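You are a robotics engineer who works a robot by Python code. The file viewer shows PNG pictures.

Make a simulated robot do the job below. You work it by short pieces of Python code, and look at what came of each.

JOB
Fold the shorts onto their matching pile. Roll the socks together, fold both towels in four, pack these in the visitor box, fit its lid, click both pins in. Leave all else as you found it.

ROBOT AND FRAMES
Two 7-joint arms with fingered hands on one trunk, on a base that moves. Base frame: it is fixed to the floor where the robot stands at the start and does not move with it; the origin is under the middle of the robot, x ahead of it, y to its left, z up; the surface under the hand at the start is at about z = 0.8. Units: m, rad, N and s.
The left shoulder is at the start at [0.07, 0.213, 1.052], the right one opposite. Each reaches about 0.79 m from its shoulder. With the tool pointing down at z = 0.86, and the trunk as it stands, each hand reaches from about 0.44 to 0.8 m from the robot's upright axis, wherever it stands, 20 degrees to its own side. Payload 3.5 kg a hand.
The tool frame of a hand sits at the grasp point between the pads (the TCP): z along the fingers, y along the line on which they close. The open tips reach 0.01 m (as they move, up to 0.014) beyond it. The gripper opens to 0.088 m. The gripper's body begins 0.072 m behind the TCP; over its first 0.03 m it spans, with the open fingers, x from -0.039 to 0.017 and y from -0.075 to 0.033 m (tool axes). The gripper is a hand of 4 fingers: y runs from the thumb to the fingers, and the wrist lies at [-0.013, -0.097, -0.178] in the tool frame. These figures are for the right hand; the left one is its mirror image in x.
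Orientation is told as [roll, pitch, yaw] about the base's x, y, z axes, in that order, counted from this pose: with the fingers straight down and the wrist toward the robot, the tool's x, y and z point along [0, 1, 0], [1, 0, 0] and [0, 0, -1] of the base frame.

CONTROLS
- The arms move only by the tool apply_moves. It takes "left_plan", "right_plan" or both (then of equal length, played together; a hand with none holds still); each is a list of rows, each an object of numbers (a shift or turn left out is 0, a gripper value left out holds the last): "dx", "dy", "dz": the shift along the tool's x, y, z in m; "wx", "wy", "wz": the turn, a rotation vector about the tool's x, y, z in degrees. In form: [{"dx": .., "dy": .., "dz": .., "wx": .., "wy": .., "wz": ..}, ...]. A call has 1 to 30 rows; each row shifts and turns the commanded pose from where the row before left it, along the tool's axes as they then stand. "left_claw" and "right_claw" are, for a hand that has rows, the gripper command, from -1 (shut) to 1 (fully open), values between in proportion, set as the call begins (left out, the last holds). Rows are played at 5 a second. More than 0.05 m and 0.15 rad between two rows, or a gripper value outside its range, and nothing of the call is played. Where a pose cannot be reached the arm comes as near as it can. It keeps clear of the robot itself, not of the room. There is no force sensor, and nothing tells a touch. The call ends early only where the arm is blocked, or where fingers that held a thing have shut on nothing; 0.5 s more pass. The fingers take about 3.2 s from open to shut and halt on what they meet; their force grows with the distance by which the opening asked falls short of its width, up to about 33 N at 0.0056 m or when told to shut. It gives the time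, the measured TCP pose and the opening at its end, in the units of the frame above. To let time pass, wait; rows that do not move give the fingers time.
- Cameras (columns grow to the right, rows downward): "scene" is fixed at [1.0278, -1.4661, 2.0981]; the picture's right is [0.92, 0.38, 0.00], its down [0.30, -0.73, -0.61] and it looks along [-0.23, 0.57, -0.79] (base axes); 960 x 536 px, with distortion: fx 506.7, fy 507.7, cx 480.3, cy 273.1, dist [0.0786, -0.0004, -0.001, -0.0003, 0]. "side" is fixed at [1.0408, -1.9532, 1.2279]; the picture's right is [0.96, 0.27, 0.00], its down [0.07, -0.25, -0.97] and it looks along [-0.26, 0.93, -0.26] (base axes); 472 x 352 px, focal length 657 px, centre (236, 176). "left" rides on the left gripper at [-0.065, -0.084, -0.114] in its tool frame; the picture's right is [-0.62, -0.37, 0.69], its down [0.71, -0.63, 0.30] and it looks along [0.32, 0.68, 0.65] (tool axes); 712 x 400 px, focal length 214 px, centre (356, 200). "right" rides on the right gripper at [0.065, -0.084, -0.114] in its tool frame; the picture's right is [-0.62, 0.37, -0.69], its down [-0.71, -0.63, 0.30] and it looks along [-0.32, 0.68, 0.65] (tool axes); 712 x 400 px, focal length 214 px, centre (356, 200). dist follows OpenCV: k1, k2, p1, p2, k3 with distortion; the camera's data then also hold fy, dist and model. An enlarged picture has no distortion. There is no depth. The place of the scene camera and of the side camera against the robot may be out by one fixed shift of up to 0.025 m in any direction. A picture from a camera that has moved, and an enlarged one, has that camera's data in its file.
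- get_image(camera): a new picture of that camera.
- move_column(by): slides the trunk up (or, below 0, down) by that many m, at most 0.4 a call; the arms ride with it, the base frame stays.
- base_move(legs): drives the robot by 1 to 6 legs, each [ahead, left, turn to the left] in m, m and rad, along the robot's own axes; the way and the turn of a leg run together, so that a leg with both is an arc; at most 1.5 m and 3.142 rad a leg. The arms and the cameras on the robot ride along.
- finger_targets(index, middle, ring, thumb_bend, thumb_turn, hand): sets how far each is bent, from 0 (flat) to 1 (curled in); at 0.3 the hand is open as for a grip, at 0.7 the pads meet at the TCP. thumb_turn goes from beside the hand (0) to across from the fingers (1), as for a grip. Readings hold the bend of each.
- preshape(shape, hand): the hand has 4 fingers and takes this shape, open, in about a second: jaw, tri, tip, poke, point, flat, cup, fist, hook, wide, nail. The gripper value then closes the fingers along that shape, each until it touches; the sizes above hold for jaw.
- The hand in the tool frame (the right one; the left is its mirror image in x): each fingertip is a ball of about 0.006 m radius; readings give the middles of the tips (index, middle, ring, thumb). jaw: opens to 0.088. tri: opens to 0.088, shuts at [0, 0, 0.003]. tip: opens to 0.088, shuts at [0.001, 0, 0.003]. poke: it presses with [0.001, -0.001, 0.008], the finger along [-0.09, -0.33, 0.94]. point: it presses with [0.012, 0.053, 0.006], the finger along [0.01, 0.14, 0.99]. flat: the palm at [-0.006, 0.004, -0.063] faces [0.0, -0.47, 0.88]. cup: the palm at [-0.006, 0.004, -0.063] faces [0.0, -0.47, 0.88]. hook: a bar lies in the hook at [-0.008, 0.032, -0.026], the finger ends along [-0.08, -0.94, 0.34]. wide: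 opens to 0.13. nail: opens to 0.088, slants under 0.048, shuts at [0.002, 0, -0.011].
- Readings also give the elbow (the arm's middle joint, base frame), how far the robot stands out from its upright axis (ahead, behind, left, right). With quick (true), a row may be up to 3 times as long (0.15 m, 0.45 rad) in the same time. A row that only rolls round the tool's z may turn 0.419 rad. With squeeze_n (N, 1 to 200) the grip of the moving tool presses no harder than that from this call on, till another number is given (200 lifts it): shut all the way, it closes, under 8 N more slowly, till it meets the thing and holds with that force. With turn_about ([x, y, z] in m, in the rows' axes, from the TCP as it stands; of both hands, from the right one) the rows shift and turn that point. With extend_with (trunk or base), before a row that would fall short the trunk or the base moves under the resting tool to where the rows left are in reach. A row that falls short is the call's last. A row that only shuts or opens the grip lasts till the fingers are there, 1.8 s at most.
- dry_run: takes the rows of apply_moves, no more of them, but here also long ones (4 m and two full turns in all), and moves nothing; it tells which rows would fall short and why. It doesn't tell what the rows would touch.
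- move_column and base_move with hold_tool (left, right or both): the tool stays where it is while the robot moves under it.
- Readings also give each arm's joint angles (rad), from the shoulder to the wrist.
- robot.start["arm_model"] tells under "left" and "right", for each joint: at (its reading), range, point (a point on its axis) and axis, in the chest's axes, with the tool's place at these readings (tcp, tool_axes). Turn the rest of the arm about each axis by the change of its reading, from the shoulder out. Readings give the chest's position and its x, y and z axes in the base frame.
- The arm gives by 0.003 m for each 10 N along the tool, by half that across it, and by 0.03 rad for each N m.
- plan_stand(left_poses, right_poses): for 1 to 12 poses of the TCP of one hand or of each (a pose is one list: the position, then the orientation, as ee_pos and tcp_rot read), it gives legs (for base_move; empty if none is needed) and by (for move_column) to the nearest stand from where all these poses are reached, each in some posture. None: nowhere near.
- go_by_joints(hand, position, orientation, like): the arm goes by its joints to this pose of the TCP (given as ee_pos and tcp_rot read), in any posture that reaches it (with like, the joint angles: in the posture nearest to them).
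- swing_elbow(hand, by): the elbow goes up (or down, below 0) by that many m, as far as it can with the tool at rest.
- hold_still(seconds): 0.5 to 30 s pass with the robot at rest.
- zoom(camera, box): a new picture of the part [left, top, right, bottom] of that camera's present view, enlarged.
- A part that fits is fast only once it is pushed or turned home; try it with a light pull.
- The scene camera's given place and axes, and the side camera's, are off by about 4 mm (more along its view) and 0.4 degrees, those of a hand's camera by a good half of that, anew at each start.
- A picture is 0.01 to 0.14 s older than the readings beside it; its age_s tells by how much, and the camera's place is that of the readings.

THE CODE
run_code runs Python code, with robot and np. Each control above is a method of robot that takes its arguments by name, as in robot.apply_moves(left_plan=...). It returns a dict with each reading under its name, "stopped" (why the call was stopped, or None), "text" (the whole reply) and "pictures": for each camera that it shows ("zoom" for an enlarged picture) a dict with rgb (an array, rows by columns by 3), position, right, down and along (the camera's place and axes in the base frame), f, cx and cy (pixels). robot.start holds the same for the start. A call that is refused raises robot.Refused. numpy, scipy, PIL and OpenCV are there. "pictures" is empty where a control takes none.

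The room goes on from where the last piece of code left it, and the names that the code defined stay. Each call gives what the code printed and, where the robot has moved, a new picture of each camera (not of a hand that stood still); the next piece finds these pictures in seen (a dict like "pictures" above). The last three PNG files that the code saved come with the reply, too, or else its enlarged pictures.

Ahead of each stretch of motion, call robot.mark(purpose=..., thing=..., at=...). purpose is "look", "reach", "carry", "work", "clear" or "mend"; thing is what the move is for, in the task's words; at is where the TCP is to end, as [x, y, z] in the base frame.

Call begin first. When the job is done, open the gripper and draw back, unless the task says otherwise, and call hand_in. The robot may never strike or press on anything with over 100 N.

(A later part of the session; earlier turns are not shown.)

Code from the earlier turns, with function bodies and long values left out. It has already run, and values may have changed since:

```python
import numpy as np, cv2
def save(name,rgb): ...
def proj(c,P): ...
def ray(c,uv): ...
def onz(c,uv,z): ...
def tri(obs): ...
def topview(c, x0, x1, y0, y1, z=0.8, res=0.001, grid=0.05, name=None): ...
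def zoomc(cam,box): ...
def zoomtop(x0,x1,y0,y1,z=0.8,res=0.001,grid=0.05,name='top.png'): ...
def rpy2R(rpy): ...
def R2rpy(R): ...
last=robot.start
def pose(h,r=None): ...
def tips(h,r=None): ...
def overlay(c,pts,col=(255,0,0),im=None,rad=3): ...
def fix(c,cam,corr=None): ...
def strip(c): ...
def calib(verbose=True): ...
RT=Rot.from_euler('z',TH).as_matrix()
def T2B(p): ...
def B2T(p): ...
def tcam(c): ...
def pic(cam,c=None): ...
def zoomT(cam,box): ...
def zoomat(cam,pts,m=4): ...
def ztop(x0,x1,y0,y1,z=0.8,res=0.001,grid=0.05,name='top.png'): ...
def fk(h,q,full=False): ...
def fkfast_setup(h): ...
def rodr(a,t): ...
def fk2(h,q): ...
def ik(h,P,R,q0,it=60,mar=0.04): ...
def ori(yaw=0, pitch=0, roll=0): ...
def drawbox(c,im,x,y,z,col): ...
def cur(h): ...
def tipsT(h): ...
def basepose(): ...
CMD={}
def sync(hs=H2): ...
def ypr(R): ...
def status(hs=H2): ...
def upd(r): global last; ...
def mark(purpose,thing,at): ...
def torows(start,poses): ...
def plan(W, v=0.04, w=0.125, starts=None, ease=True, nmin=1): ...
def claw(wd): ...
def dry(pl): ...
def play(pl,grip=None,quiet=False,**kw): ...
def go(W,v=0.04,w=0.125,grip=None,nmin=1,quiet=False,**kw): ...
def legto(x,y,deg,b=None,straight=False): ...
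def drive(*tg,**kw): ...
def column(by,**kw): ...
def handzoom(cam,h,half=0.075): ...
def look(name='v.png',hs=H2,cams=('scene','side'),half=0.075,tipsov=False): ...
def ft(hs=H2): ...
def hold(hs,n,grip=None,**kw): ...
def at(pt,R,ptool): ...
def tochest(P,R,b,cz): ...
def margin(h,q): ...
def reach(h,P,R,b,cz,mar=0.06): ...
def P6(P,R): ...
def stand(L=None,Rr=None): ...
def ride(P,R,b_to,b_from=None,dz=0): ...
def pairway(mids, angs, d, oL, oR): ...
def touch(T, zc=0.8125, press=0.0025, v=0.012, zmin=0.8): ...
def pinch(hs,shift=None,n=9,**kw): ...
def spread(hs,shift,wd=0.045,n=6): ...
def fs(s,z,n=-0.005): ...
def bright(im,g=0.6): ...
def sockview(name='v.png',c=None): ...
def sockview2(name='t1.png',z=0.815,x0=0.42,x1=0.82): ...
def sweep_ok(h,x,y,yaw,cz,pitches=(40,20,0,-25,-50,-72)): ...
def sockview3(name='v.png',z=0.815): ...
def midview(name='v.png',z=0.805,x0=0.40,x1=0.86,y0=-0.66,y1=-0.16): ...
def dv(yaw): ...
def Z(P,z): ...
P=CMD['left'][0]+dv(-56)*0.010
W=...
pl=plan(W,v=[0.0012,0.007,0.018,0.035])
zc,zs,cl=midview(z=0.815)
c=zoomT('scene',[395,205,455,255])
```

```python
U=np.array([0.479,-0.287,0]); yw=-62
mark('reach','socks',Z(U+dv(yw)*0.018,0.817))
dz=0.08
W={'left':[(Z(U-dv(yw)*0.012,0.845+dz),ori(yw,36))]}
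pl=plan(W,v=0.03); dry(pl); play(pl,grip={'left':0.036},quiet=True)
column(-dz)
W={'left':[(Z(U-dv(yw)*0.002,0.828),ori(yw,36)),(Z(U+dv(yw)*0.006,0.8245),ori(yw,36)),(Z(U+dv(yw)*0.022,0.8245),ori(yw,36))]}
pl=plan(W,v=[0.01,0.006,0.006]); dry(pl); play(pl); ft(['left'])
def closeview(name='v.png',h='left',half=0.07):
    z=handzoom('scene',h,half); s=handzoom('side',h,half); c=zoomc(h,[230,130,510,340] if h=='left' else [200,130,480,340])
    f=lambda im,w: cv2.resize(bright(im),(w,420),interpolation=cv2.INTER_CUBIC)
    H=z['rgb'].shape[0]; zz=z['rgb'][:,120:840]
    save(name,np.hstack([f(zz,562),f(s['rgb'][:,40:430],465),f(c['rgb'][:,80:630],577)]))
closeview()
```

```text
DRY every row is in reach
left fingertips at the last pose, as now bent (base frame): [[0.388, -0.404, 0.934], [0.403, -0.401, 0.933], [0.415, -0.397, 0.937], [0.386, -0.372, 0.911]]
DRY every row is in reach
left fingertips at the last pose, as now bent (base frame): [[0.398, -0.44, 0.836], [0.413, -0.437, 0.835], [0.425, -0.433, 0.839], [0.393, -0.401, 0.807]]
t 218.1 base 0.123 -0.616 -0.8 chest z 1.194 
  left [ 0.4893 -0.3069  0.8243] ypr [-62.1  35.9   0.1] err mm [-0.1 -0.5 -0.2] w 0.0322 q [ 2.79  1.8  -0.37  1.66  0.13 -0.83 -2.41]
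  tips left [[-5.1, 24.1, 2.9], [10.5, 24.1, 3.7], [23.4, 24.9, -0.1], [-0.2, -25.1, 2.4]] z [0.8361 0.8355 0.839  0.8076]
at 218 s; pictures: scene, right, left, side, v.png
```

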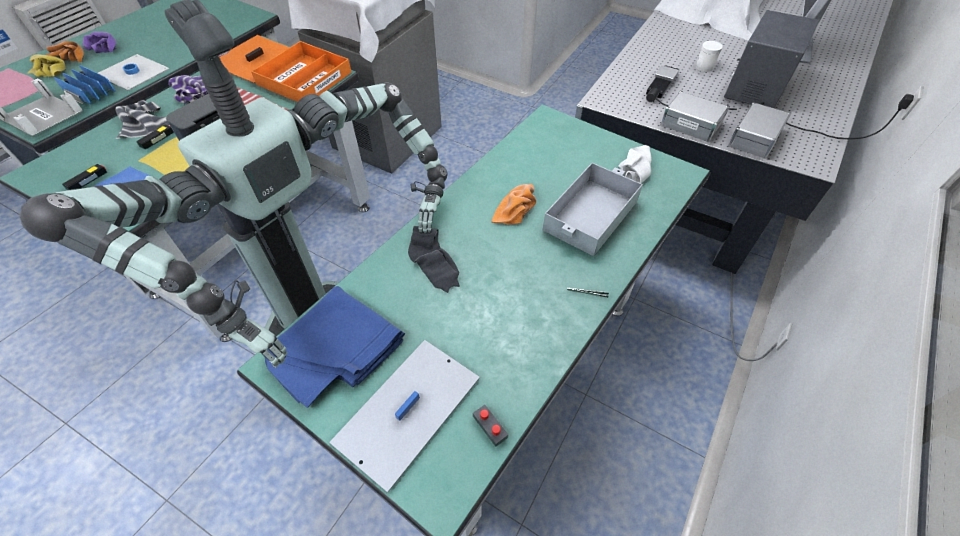

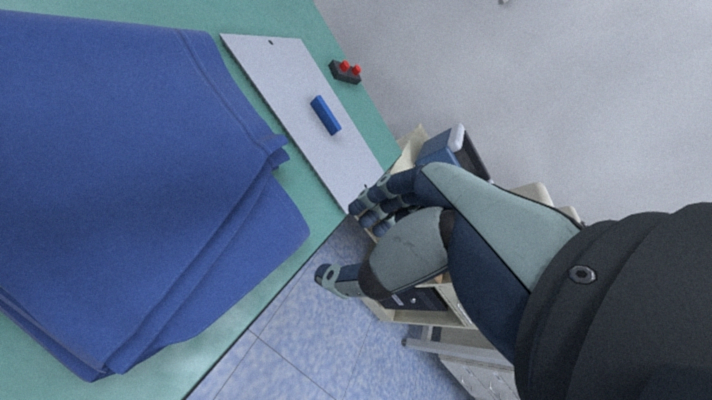

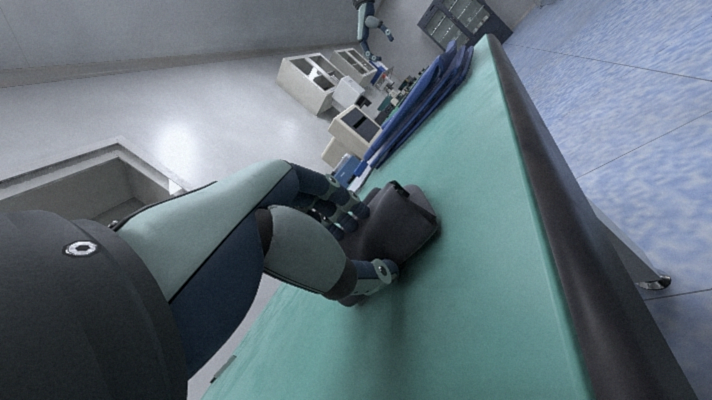

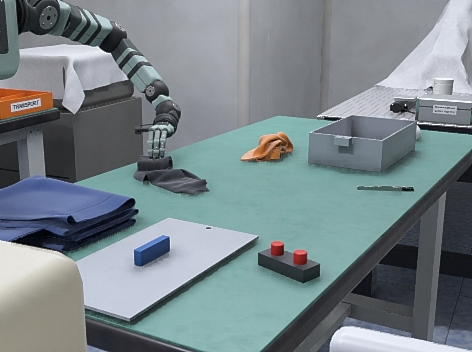

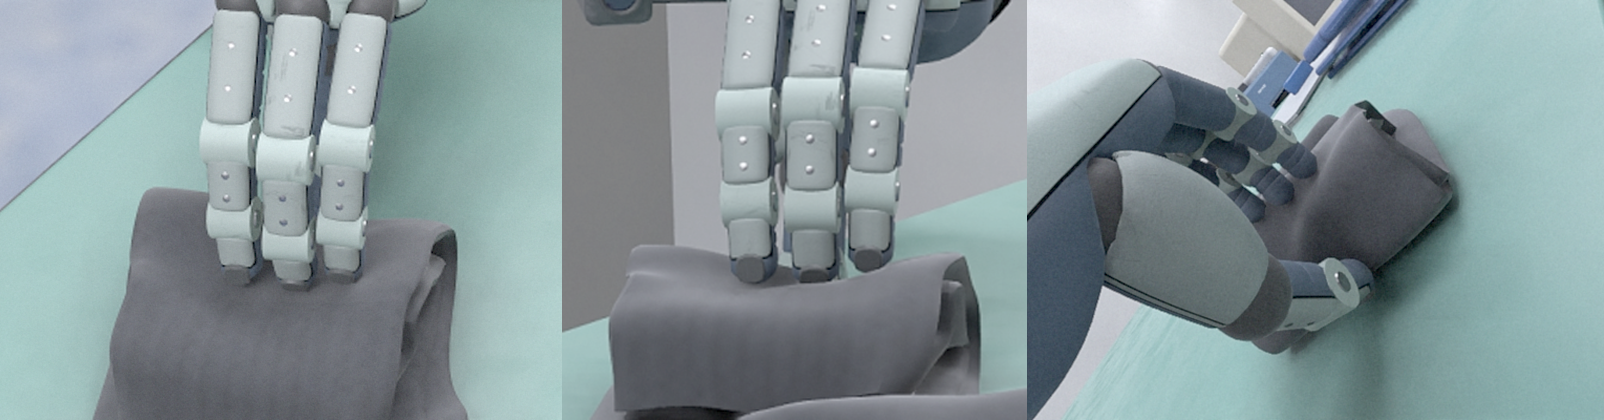

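```python
def scoop(P1,n=8,h='left'):
    P0,R=CMD[h]; f=[0,0.05,0.2,0.4,0.6,0.8,0.95,1,1,1]
    ok=play({h:[(P0+(P1-P0)*np.array([min(1,a*1.3),min(1,a*1.3),a]),R) for a in f]},grip={h:0}); ft([h]); return ok
scoop(Z(U+dv(yw)*0.030,0.816))
closeview('v0.png')
mark('work','socks',Z(U+dv(yw)*0.1,0.84))
W={'left':[(Z(U+dv(yw)*0.036,0.838),ori(yw,16)),(Z(U+dv(yw)*0.055,0.858),ori(yw+3,-14))]}
pl=plan(W,v=0.012); dry(pl); play(pl)
closeview()
```

```text
t 221.9 base 0.123 -0.616 -0.8 chest z 1.194 
  left [ 0.4932 -0.3134  0.8175] ypr [-62.1  35.9   0.2] err mm [0.1 0.1 1.5] w 0.0000 q [ 2.85  1.83 -0.41  1.64  0.18 -0.81 -2.45]
  tips left [[-5.6, 5.1, 4.3], [9.7, 4.2, 5.0], [22.8, -1.3, 0.1], [-0.2, -7.8, 3.4]] z [0.817  0.8159 0.8167 0.8102]
DRY left hand would fall short: row 6, 7, 8, 9 (row 6: joint 1 at its end (1 is at the shoulder); short by 0.004 m and 0.07 rad; another posture of the arm reaches the last pose; with extend_with the robot looks for a place from which the rows are in reach)
left fingertips at the last pose, as now bent (base frame): [[0.402, -0.456, 0.853], [0.416, -0.45, 0.852], [0.427, -0.443, 0.858], [0.403, -0.442, 0.856]]
!! None 0.017819010593495752 t: 223.6
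left_ee_pos: [0.4026, -0.4366, 0.8471]
left_tcp_rot: [-0.002, -0.107, -1.313]
left_grip_width: 0.0
left_shape: jaw
left_bend: [0.68, 0.7, 0.72, 0.7, 1.0]
left_fingertips: [[-0.0056, 0.0051, 0.0043], [0.0097, 0.0042, 0.005], [0.0228, -0.0013, 0.0001], [-0.0005, -0.0076, 0.0024]]
left_joint angles: [2.953, 1.871, -0.04, 1.977, 0.908, -0.145, -2.32]
left_elbow: [0.1751, -0.167, 1.1019]
left 
t 223.6 base 0.123 -0.616 -0.8 chest z 1.194 
  left [ 0.4983 -0.323   0.8471] ypr [-60.9   6.1  -0.1] err mm [ -6.5  12.5 -10.9] w 0.0000 q [ 2.95  1.87 -0.04  1.98  0.91 -0.14 -2.32]
at 224 s; pictures: scene, left, side, v0.png, v.png
```

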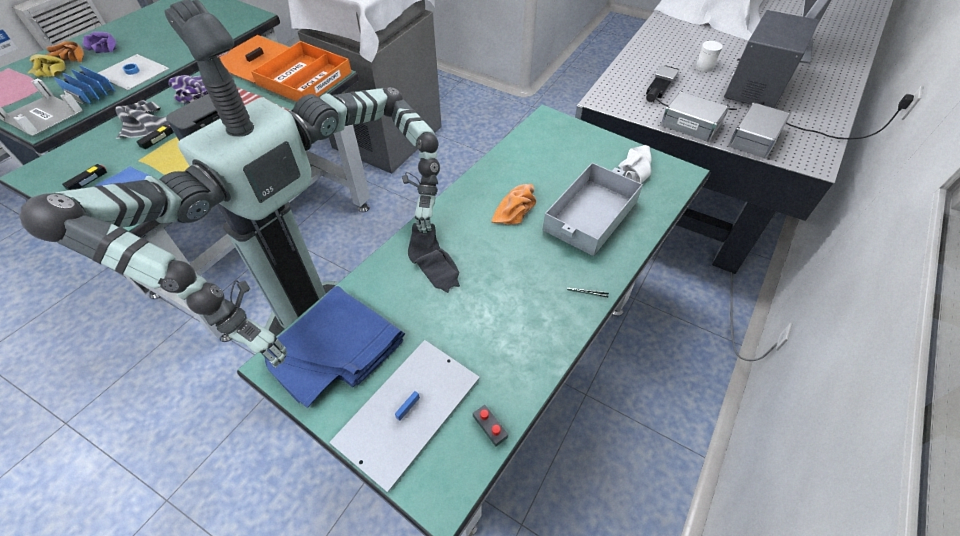

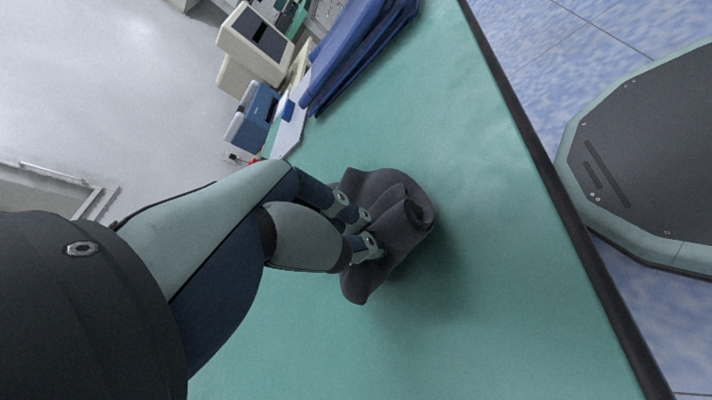

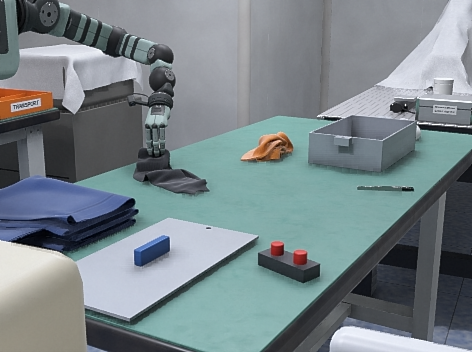

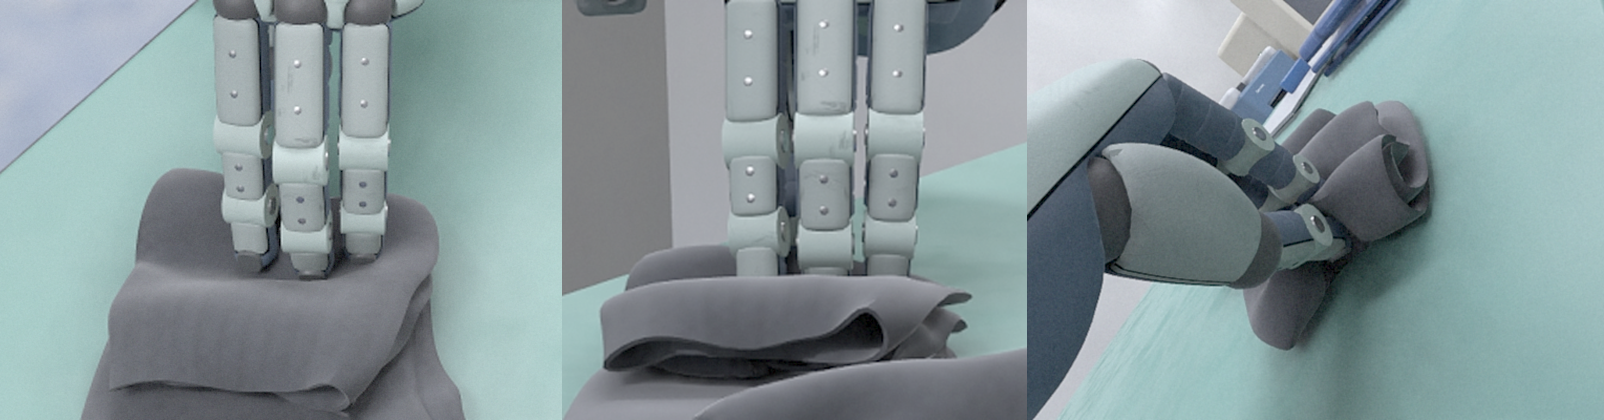

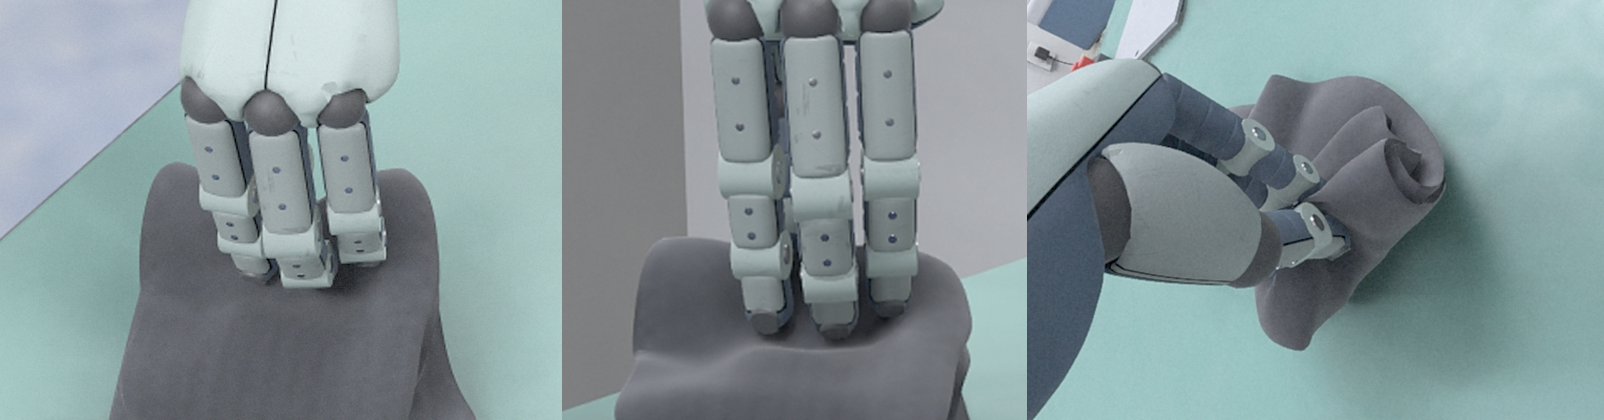

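```python
def chestframe():
    C=np.array(last['chest axes']).T; return B2T(last['chest position']),RT.T@C
def toC(P,R):
    c,C=chestframe(); return C.T@(np.array(P)-c),C.T@R
def selfmotion(h,P,R,q0,sgn,n=60,step=0.06):
    p,r=toC(P,R); q,e=ik(h,p,r,q0,50,-0.6); out=[]; prev=None
    for i in range(n):
        pp,rr,pts,axs=fk2(h,q); J=np.vstack([np.cross(axs,pp-pts).T,0.2*axs.T]); nv=np.linalg.svd(J)[2][-1]
        if prev is None:
            dz=fk2(h,q+nv*1e-3)[2][3,2]-pts[3,2]; nv=nv*np.sign(dz)*sgn
        elif nv@prev<0: nv=-nv
        prev=nv; out.append((q.copy(),pts[3])); q,e=ik(h,p,r,q+nv*step,20,-0.6)
    return out
q0=np.array(last['left_joint angles'])
for q,e in selfmotion('left',*cur('left'),q0,1,n=50)[::4]: print(q.round(2),e.round(3))
print()
for q,e in selfmotion('left',*cur('left'),q0,-1,n=30)[::4]: print(q.round(2),e.round(3))
```

```text
[ 2.98  1.88 -0.06  1.97  0.92 -0.14 -2.32] [ 0.082  0.495 -0.095]
[ 3.03  1.78 -0.21  1.98  0.78 -0.17 -2.28] [ 0.088  0.502 -0.069]
[ 3.14  1.71 -0.38  1.99  0.69 -0.19 -2.24] [ 0.094  0.505 -0.052]
[ 3.28  1.67 -0.56  1.99  0.63 -0.21 -2.23] [ 0.098  0.506 -0.042]
[ 3.44  1.65 -0.74  2.    0.6  -0.21 -2.21] [ 0.101  0.507 -0.036]
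[ 3.57  1.64 -0.88  2.    0.58 -0.21 -2.21] [ 0.102  0.507 -0.032]
[ 3.57  1.64 -0.88  2.    0.58 -0.21 -2.21] [ 0.102  0.507 -0.033]
[ 3.57  1.64 -0.88  2.    0.58 -0.21 -2.21] [ 0.102  0.507 -0.033]
[ 3.57  1.64 -0.88  2.    0.58 -0.21 -2.21] [ 0.102  0.507 -0.033]
[ 3.57  1.64 -0.88  2.    0.58 -0.21 -2.21] [ 0.102  0.507 -0.033]
[ 3.57  1.64 -0.88  2.    0.58 -0.21 -2.21] [ 0.102  0.507 -0.033]
[ 3.57  1.64 -0.88  2.    0.58 -0.21 -2.21] [ 0.102  0.507 -0.033]
[ 3.57  1.64 -0.88  2.    0.58 -0.21 -2.21] [ 0.102  0.507 -0.033]

[ 2.98  1.88 -0.06  1.97  0.92 -0.14 -2.32] [ 0.082  0.495 -0.095]
[ 2.99  2.    0.05  1.95  1.08 -0.09 -2.37] [ 0.078  0.483 -0.124]
[ 3.02  2.12  0.14  1.93  1.24 -0.03 -2.41] [ 0.078  0.468 -0.153]
[ 3.07  2.24  0.23  1.91  1.4   0.03 -2.45] [ 0.082  0.449 -0.181]
[ 3.12  2.36  0.32  1.88  1.56  0.11 -2.48] [ 0.091  0.427 -0.205]
[ 3.18  2.48  0.41  1.86  1.72  0.19 -2.5 ] [ 0.103  0.404 -0.225]
[ 3.25  2.59  0.5   1.82  1.87  0.28 -2.51] [ 0.119  0.381 -0.24 ]
[ 3.32  2.69  0.59  1.79  2.03  0.37 -2.51] [ 0.138  0.357 -0.25 ]
at 224 s; pictures: none, as the robot has not moved
```

```python
def jointdev(h,q0,P1,R1,seed):
    p,r=toC(P1,R1); q1,e=ik(h,p,r,seed,80,0.05); c,C=chestframe(); out=[]
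    for a in np.linspace(0,1,9):
        pp,rr,pts,_=fk2(h,q0+(q1-q0)*a); out.append(np.concatenate([C@pp+c,ypr(C@rr)]))
    return q1,e,np.array(out)
np.set_printoptions(suppress=True,linewidth=150)
for seed in [(2.8,1.25,-0.4,2.0,0.2,-0.2,-2.1),(2.4,1.15,-0.1,2.0,0.1,-0.15,-2.0),(2.1,1.1,0.2,2.0,0.0,0,-2.0)]:
    q1,e,o=jointdev('left',q0,Z(U+dv(yw)*0.05,0.858),ori(-60,-4),np.array(seed)); print(q1.round(2),round(e,4)); print(o.round(3))
```

```text
[ 2.28  1.2   0.24  2.08  0.35 -0.12 -1.91] 0.0
[[  0.496  -0.322   0.847 -60.786   6.211  -0.062]
 [  0.495  -0.304   0.849 -58.516   3.743   0.535]
 [  0.495  -0.292   0.853 -56.932   1.578   1.23 ]
 [  0.496  -0.284   0.856 -56.01   -0.254   1.875]
 [  0.498  -0.282   0.859 -55.721  -1.738   2.331]
 [  0.501  -0.286   0.862 -56.032  -2.863   2.471]
 [  0.503  -0.296   0.862 -56.895  -3.622   2.185]
 [  0.504  -0.311   0.861 -58.244  -4.005   1.383]
 [  0.502  -0.331   0.858 -60.     -4.     -0.001]]
[ 2.33  1.05  0.06  2.08  0.15 -0.13 -1.85] 0.0001
[[  0.496  -0.322   0.847 -60.786   6.211  -0.062]
 [  0.496  -0.304   0.849 -58.385   3.622   0.745]
 [  0.497  -0.29    0.853 -56.718   1.414   1.626]
 [  0.499  -0.283   0.856 -55.756  -0.403   2.408]
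 [  0.502  -0.281   0.86  -55.47   -1.837   2.934]
 [  0.504  -0.285   0.862 -55.818  -2.901   3.063]
 [  0.506  -0.295   0.863 -56.742  -3.61    2.676]
 [  0.505  -0.311   0.861 -58.167  -3.972   1.678]
 [  0.502  -0.331   0.858 -60.002  -3.992   0.003]]
[ 2.32  1.11  0.12  2.08  0.22 -0.13 -1.87] 0.0002
[[  0.496  -0.322   0.847 -60.786   6.211  -0.062]
 [  0.496  -0.304   0.849 -58.454   3.68    0.666]
 [  0.496  -0.291   0.853 -56.831   1.5     1.474]
 [  0.498  -0.284   0.856 -55.89   -0.315   2.201]
 [  0.5    -0.282   0.86  -55.604  -1.762   2.696]
 [  0.503  -0.286   0.862 -55.933  -2.848   2.827]
 [  0.505  -0.296   0.862 -56.826  -3.58    2.48 ]
 [  0.505  -0.311   0.861 -58.213  -3.96    1.561]
 [  0.502  -0.331   0.858 -60.008  -3.987   0.002]]
at 224 s; pictures: none, as the robot has not moved
```

```python
def byjoints(h,P,R,like):
    p=P6(P,R); r=upd(robot.go_by_joints(hand=h,position=p[:3],orientation=p[3:],like=[float(v) for v in like])); sync(); status([h]); return r
def safe(pl,grip=None,quiet=False,**kw):
    r=robot.dry_run(**{h+'_plan':torows(CMD[h],pl[h][:30]) for h in pl})
    if 'every row is in reach' not in r['text']: print('NOT PLAYED:',r['text'][:600]); return False
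    return play(pl,grip,quiet,**kw)
byjoints('left',Z(U+dv(yw)*0.05,0.858),ori(-60,-4),[2.3,1.0,0.05,2.08,0.12,-0.13,-1.85])
closeview('v0.png'); _=midview(z=0.805)
```

```text
t 226.1 base 0.123 -0.616 -0.8 chest z 1.193 
  left [ 0.5028 -0.3313  0.8584] ypr [-60.2  -4.   -0.3] err mm [0. 0. 0.] w 0.0000 q [ 2.36  1.04  0.03  2.09  0.13 -0.14 -1.85]
at 226 s; pictures: scene, left, side, v0.png, v.png
```

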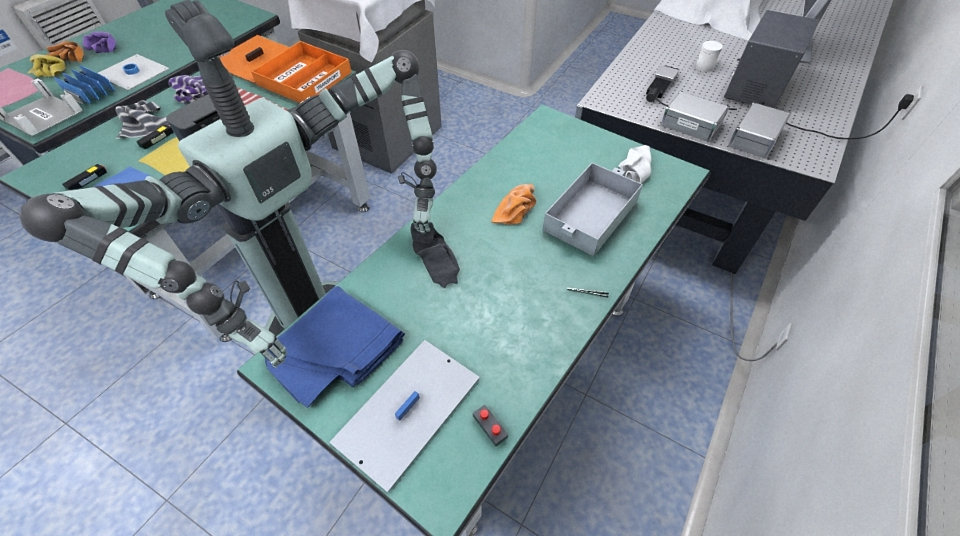

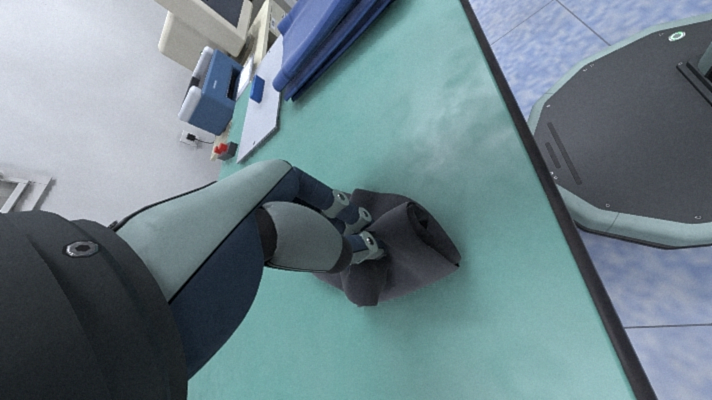

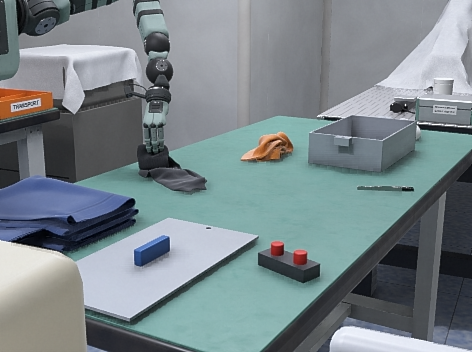

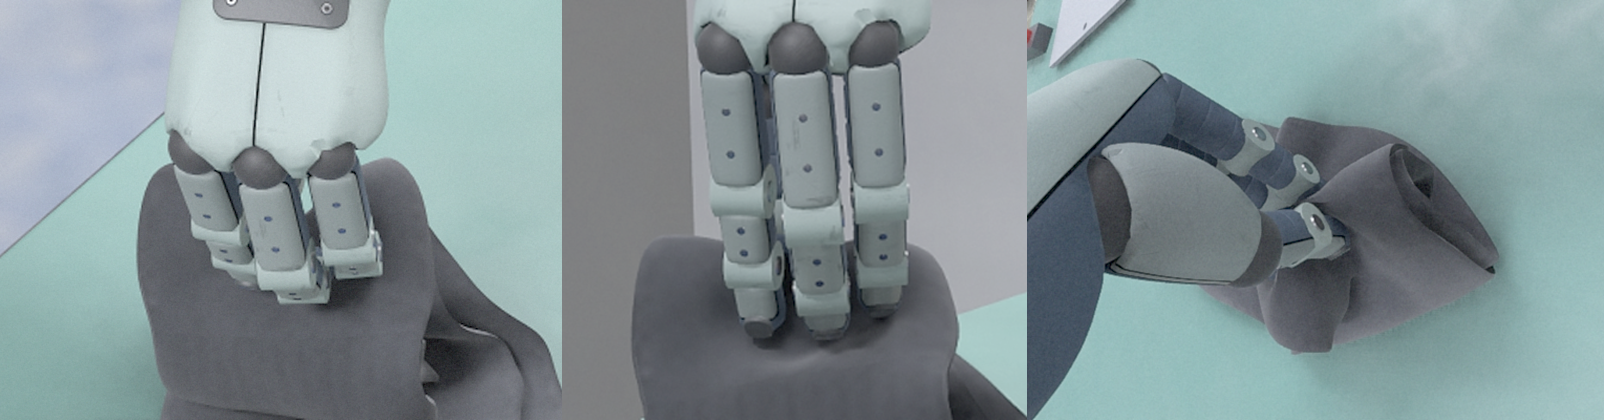

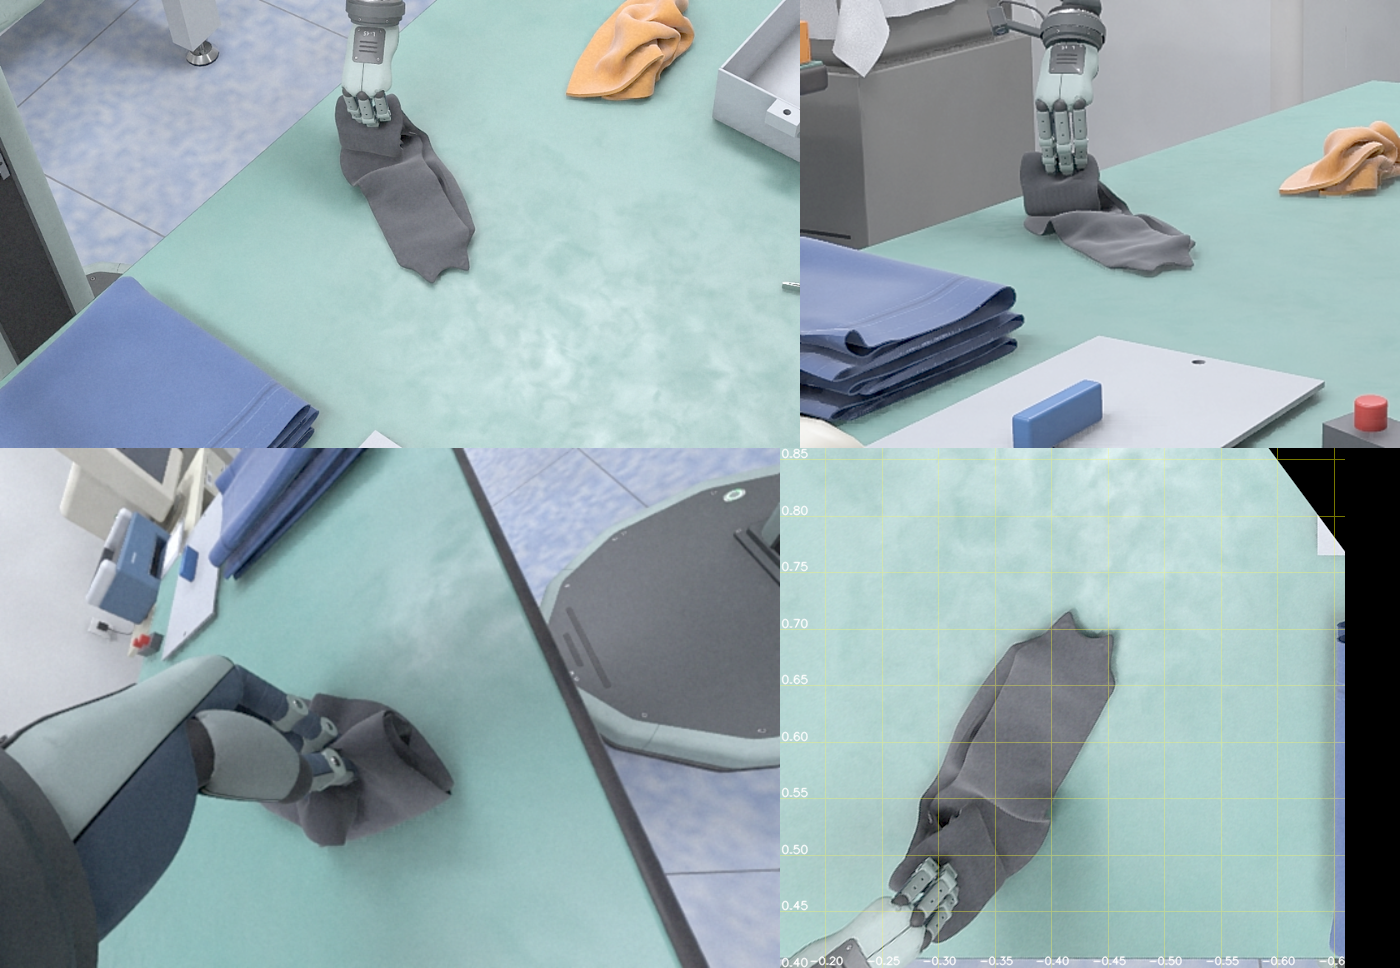

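```python
W={'left':[((0.509,-0.335,0.872),ori(-51,-20)),((0.529,-0.346,0.864),ori(-39,-48)),((0.546,-0.354,0.840),ori(-30,-74))]}
safe(plan(W,v=0.012))
closeview('v0.png'); _=midview(z=0.805)
```

```text
t 229.0 base 0.123 -0.616 -0.8 chest z 1.193 
  left [ 0.5457 -0.3548  0.84  ] ypr [-28.1 -73.8   1.9] err mm [-0.3 -0.8  0. ] w 0.0000 q [ 1.67 -0.07  0.12  1.06  0.81 -1.08 -1.03]
at 229 s; pictures: scene, left, side, v0.png, v.png
```

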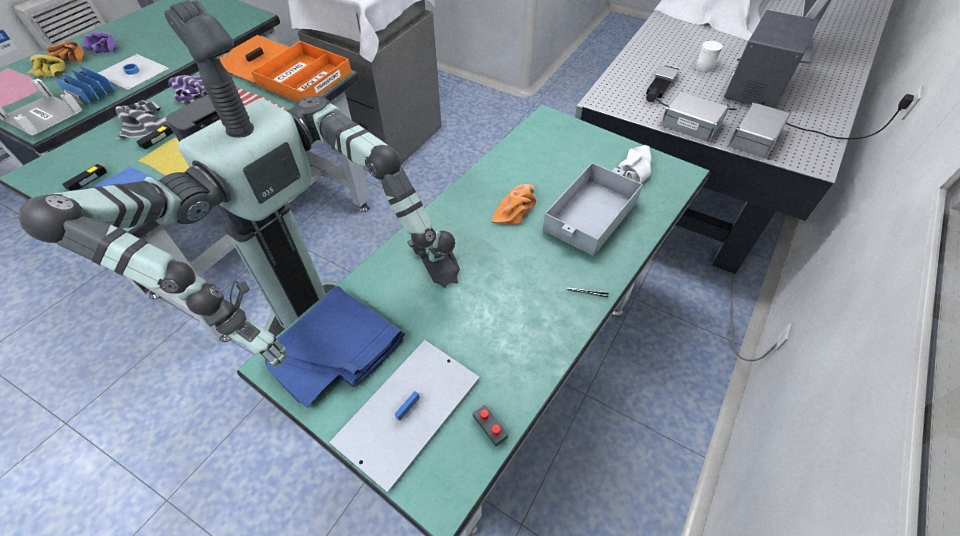

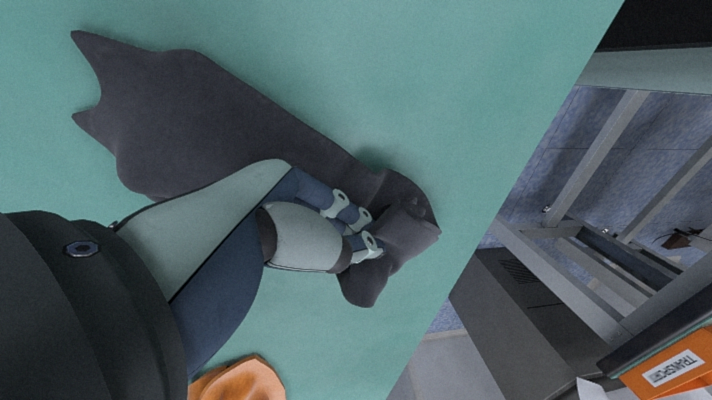

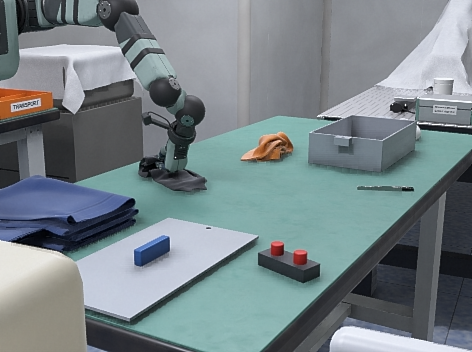

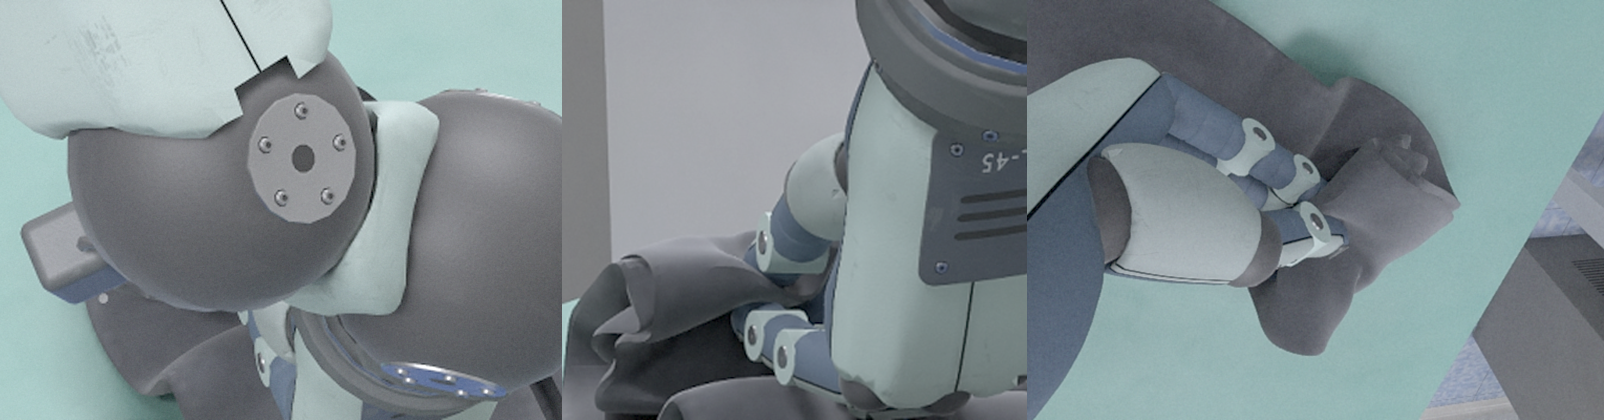

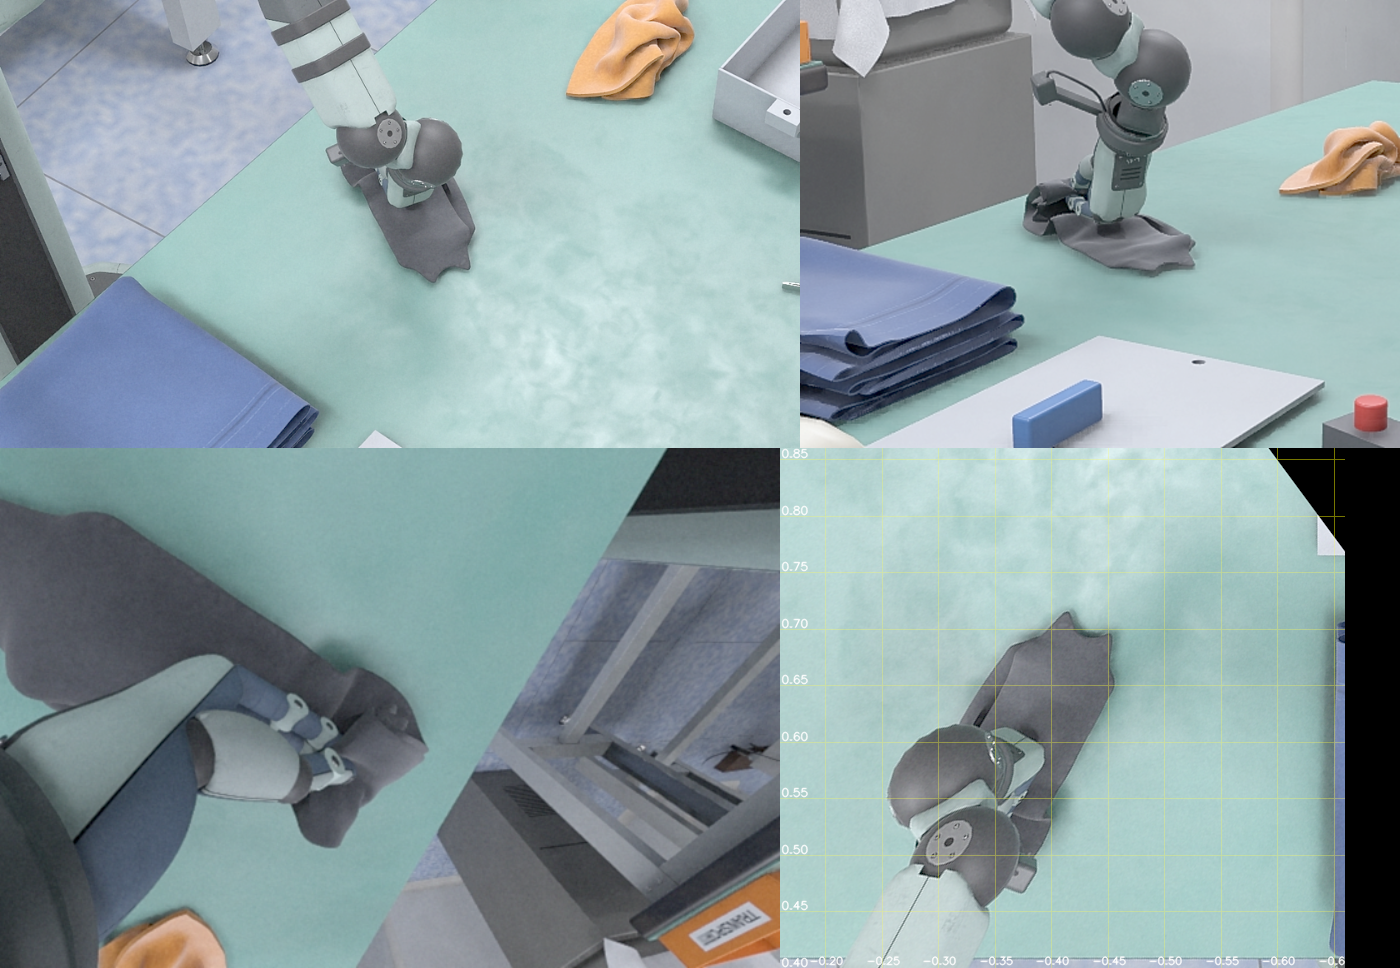

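```python
def flip_release(yw,fwd=0.012,z=0.836,back=0.05,pit=-74,zup=0.90,wd=0.03):
    P=CMD['left'][0]+dv(yw)*fwd
    if not safe(plan({'left':[(Z(P,z),ori(yw,pit))]},v=0.005),quiet=True): return False
    W={'left':[(Z(P+dv(yw)*0.002,z+0.005),ori(yw,pit+2)),(Z(P+dv(yw)*0.024,z+0.011),ori(yw,pit+12)),(Z(P+dv(yw)*0.03,z+0.045),ori(yw,-42)),(Z(P-dv(yw)*back,zup),ori(yw,8))]}
    return safe(plan(W,v=[0.0012,0.007,0.018,0.035]),grip={'left':wd})
flip_release(-29)
zc,zs,cl=midview(z=0.815)
c=zoomT('side',[128,145,212,205]); save('z1.png',cv2.resize(bright(c['rgb']),None,fx=1.6,fy=1.6,interpolation=cv2.INTER_CUBIC))
save('t1.png',bright(topview(cl,0.44,0.66,-0.46,-0.24,z=0.815,res=0.0004,grid=0.02)))
```

```text
t 234.9 base 0.123 -0.616 -0.8 chest z 1.193 
  left [ 0.5124 -0.3355  0.8999] ypr [-28.9   8.    0.2] err mm [-0.4  0.  -0.1] w 0.0318 q [ 2.81  1.25 -0.36  2.34  0.03  0.29 -1.6 ]
at 235 s; pictures: scene, left, side, v.png, z1.png, t1.png
```

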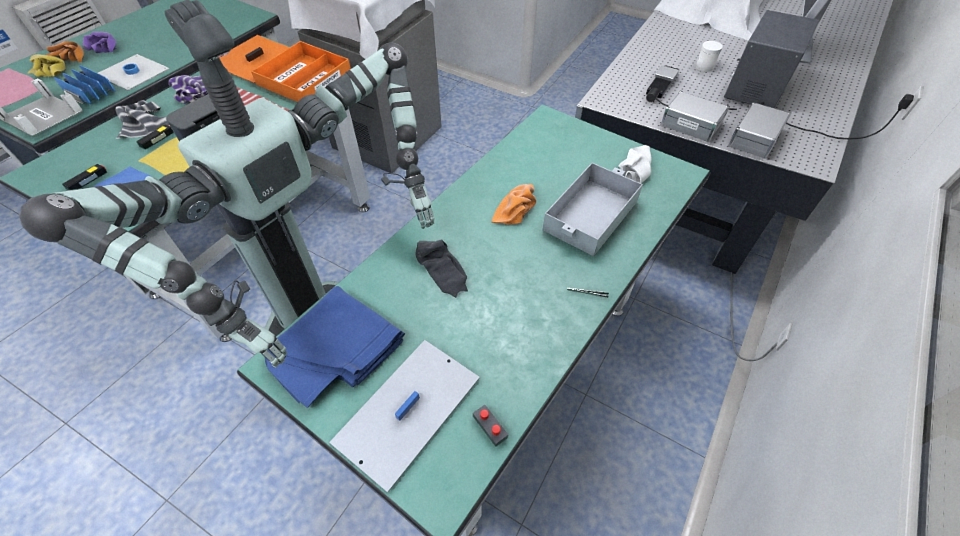

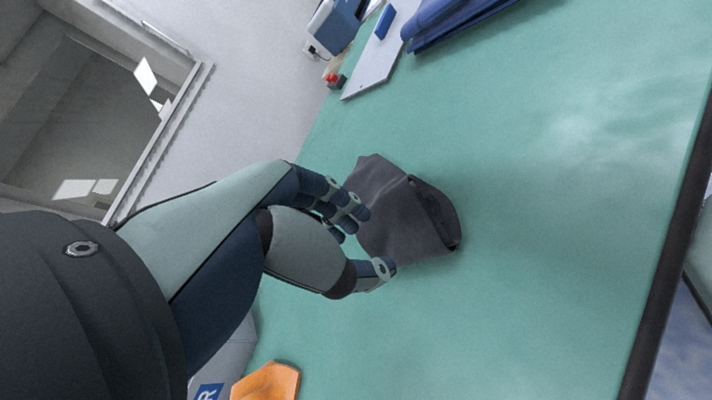

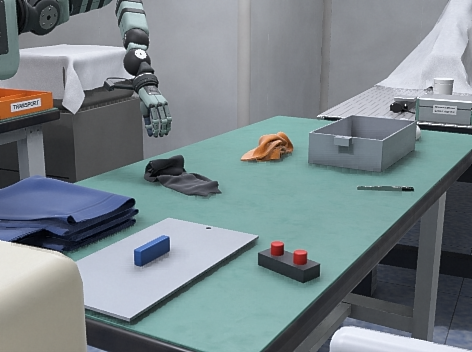

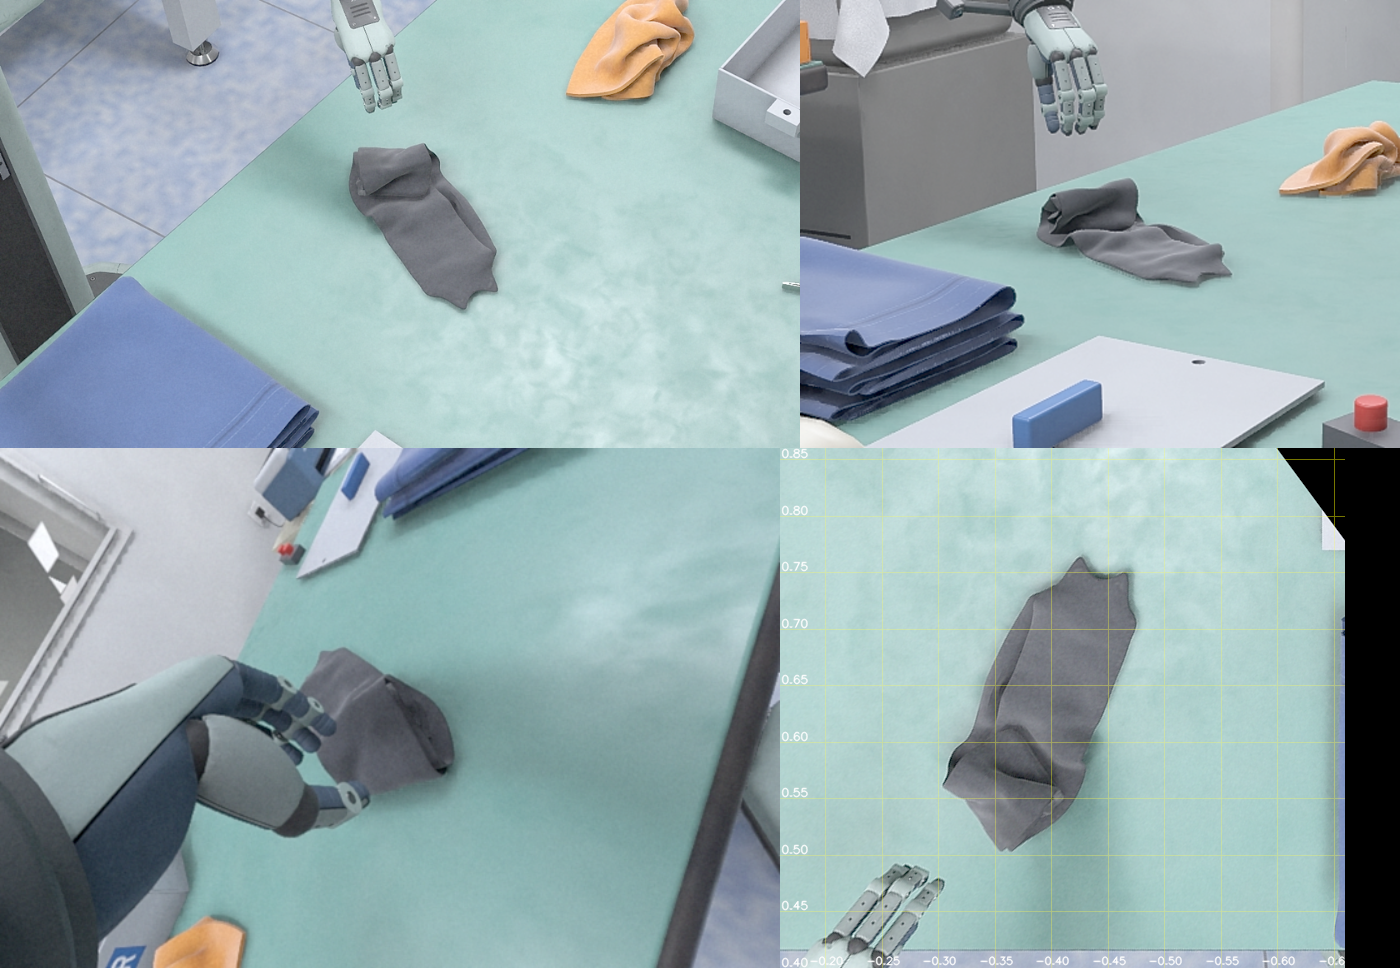

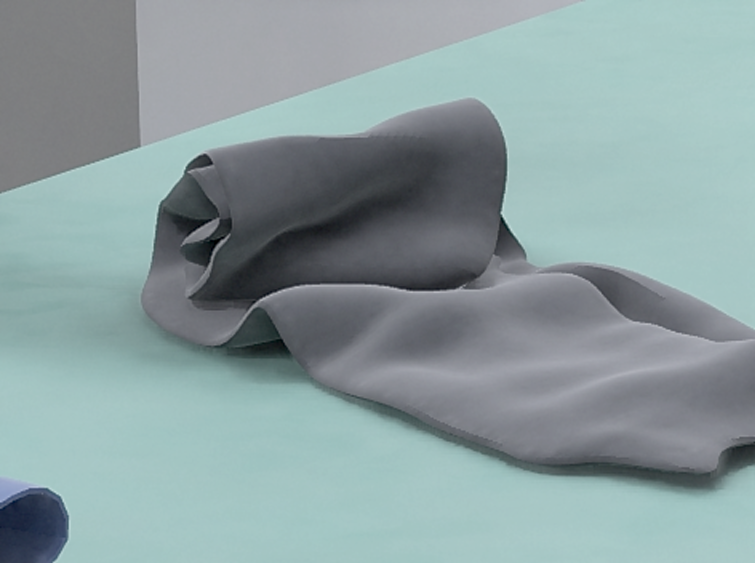

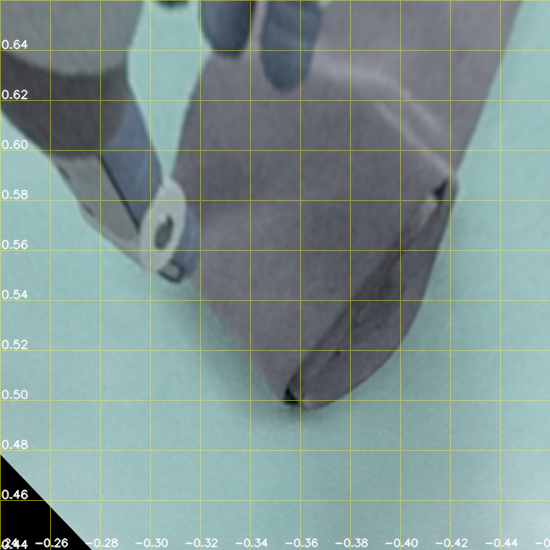

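```python
c=zoomT('scene',[408,232,468,272]); save('z1.png',bright(c['rgb'],0.5)); ZC=c
c=zoomT('left',[340,150,480,280]); save('z2.png',bright(c['rgb'],0.5)); ZL=c
c=zoomT('side',[138,148,198,193]); save('z3.png',cv2.resize(bright(c['rgb'],0.5),None,fx=2,fy=2,interpolation=cv2.INTER_CUBIC)); ZS=c
```

```text
at 235 s; pictures: z1.png, z2.png, z3.png
```

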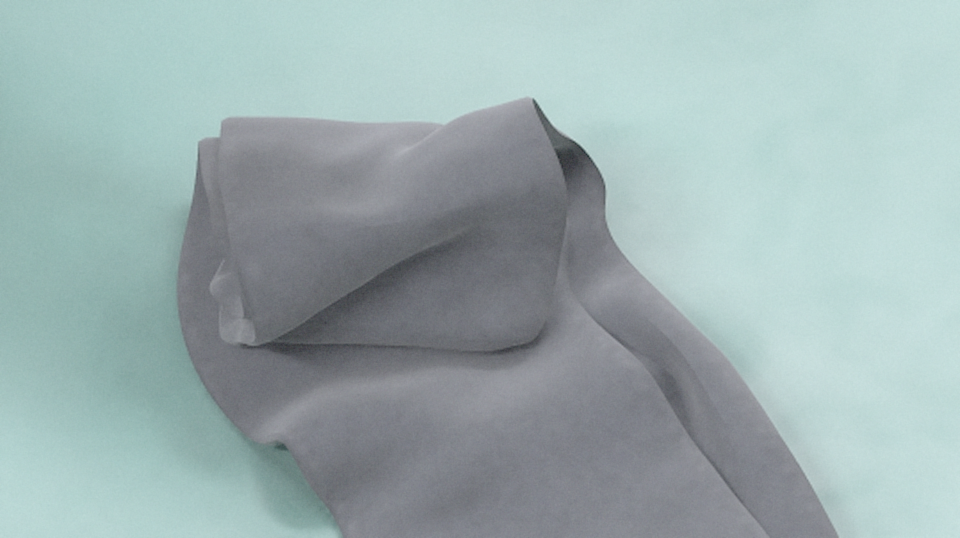

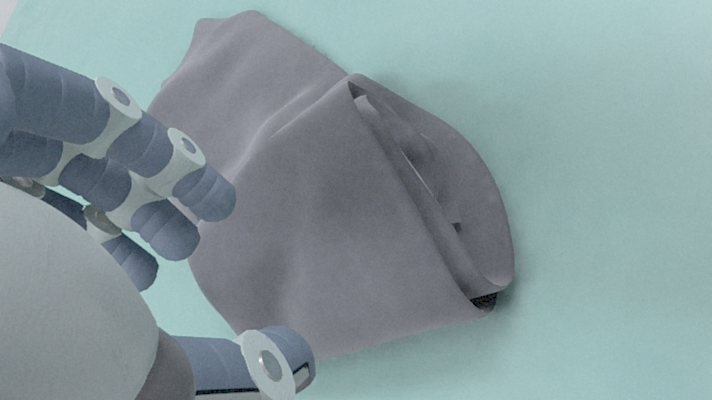

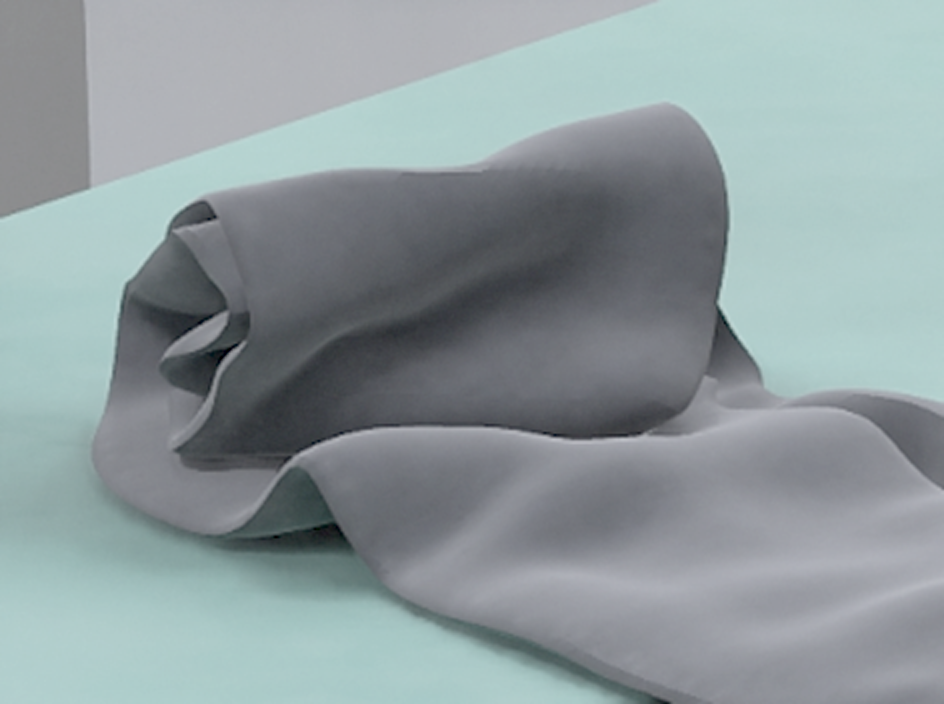

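```python
status()
midview(z=0.82)
```

```text
t 234.9 base 0.123 -0.616 -0.8 chest z 1.193 
  left [ 0.5124 -0.3355  0.8999] ypr [-28.9   8.    0.2] err mm [-0.4  0.  -0.1] w 0.0318 q [ 2.81  1.25 -0.36  2.34  0.03  0.29 -1.6 ]
  right [ 0.5726 -0.9514  0.9942] ypr [ 9.3 -0.2  0.3] err mm [-0.5  0.3  0. ] w 0.0447 q [ 2.86  0.92 -0.06  2.17  0.38  0.08 -0.9 ]
at 235 s; pictures: v.png
```

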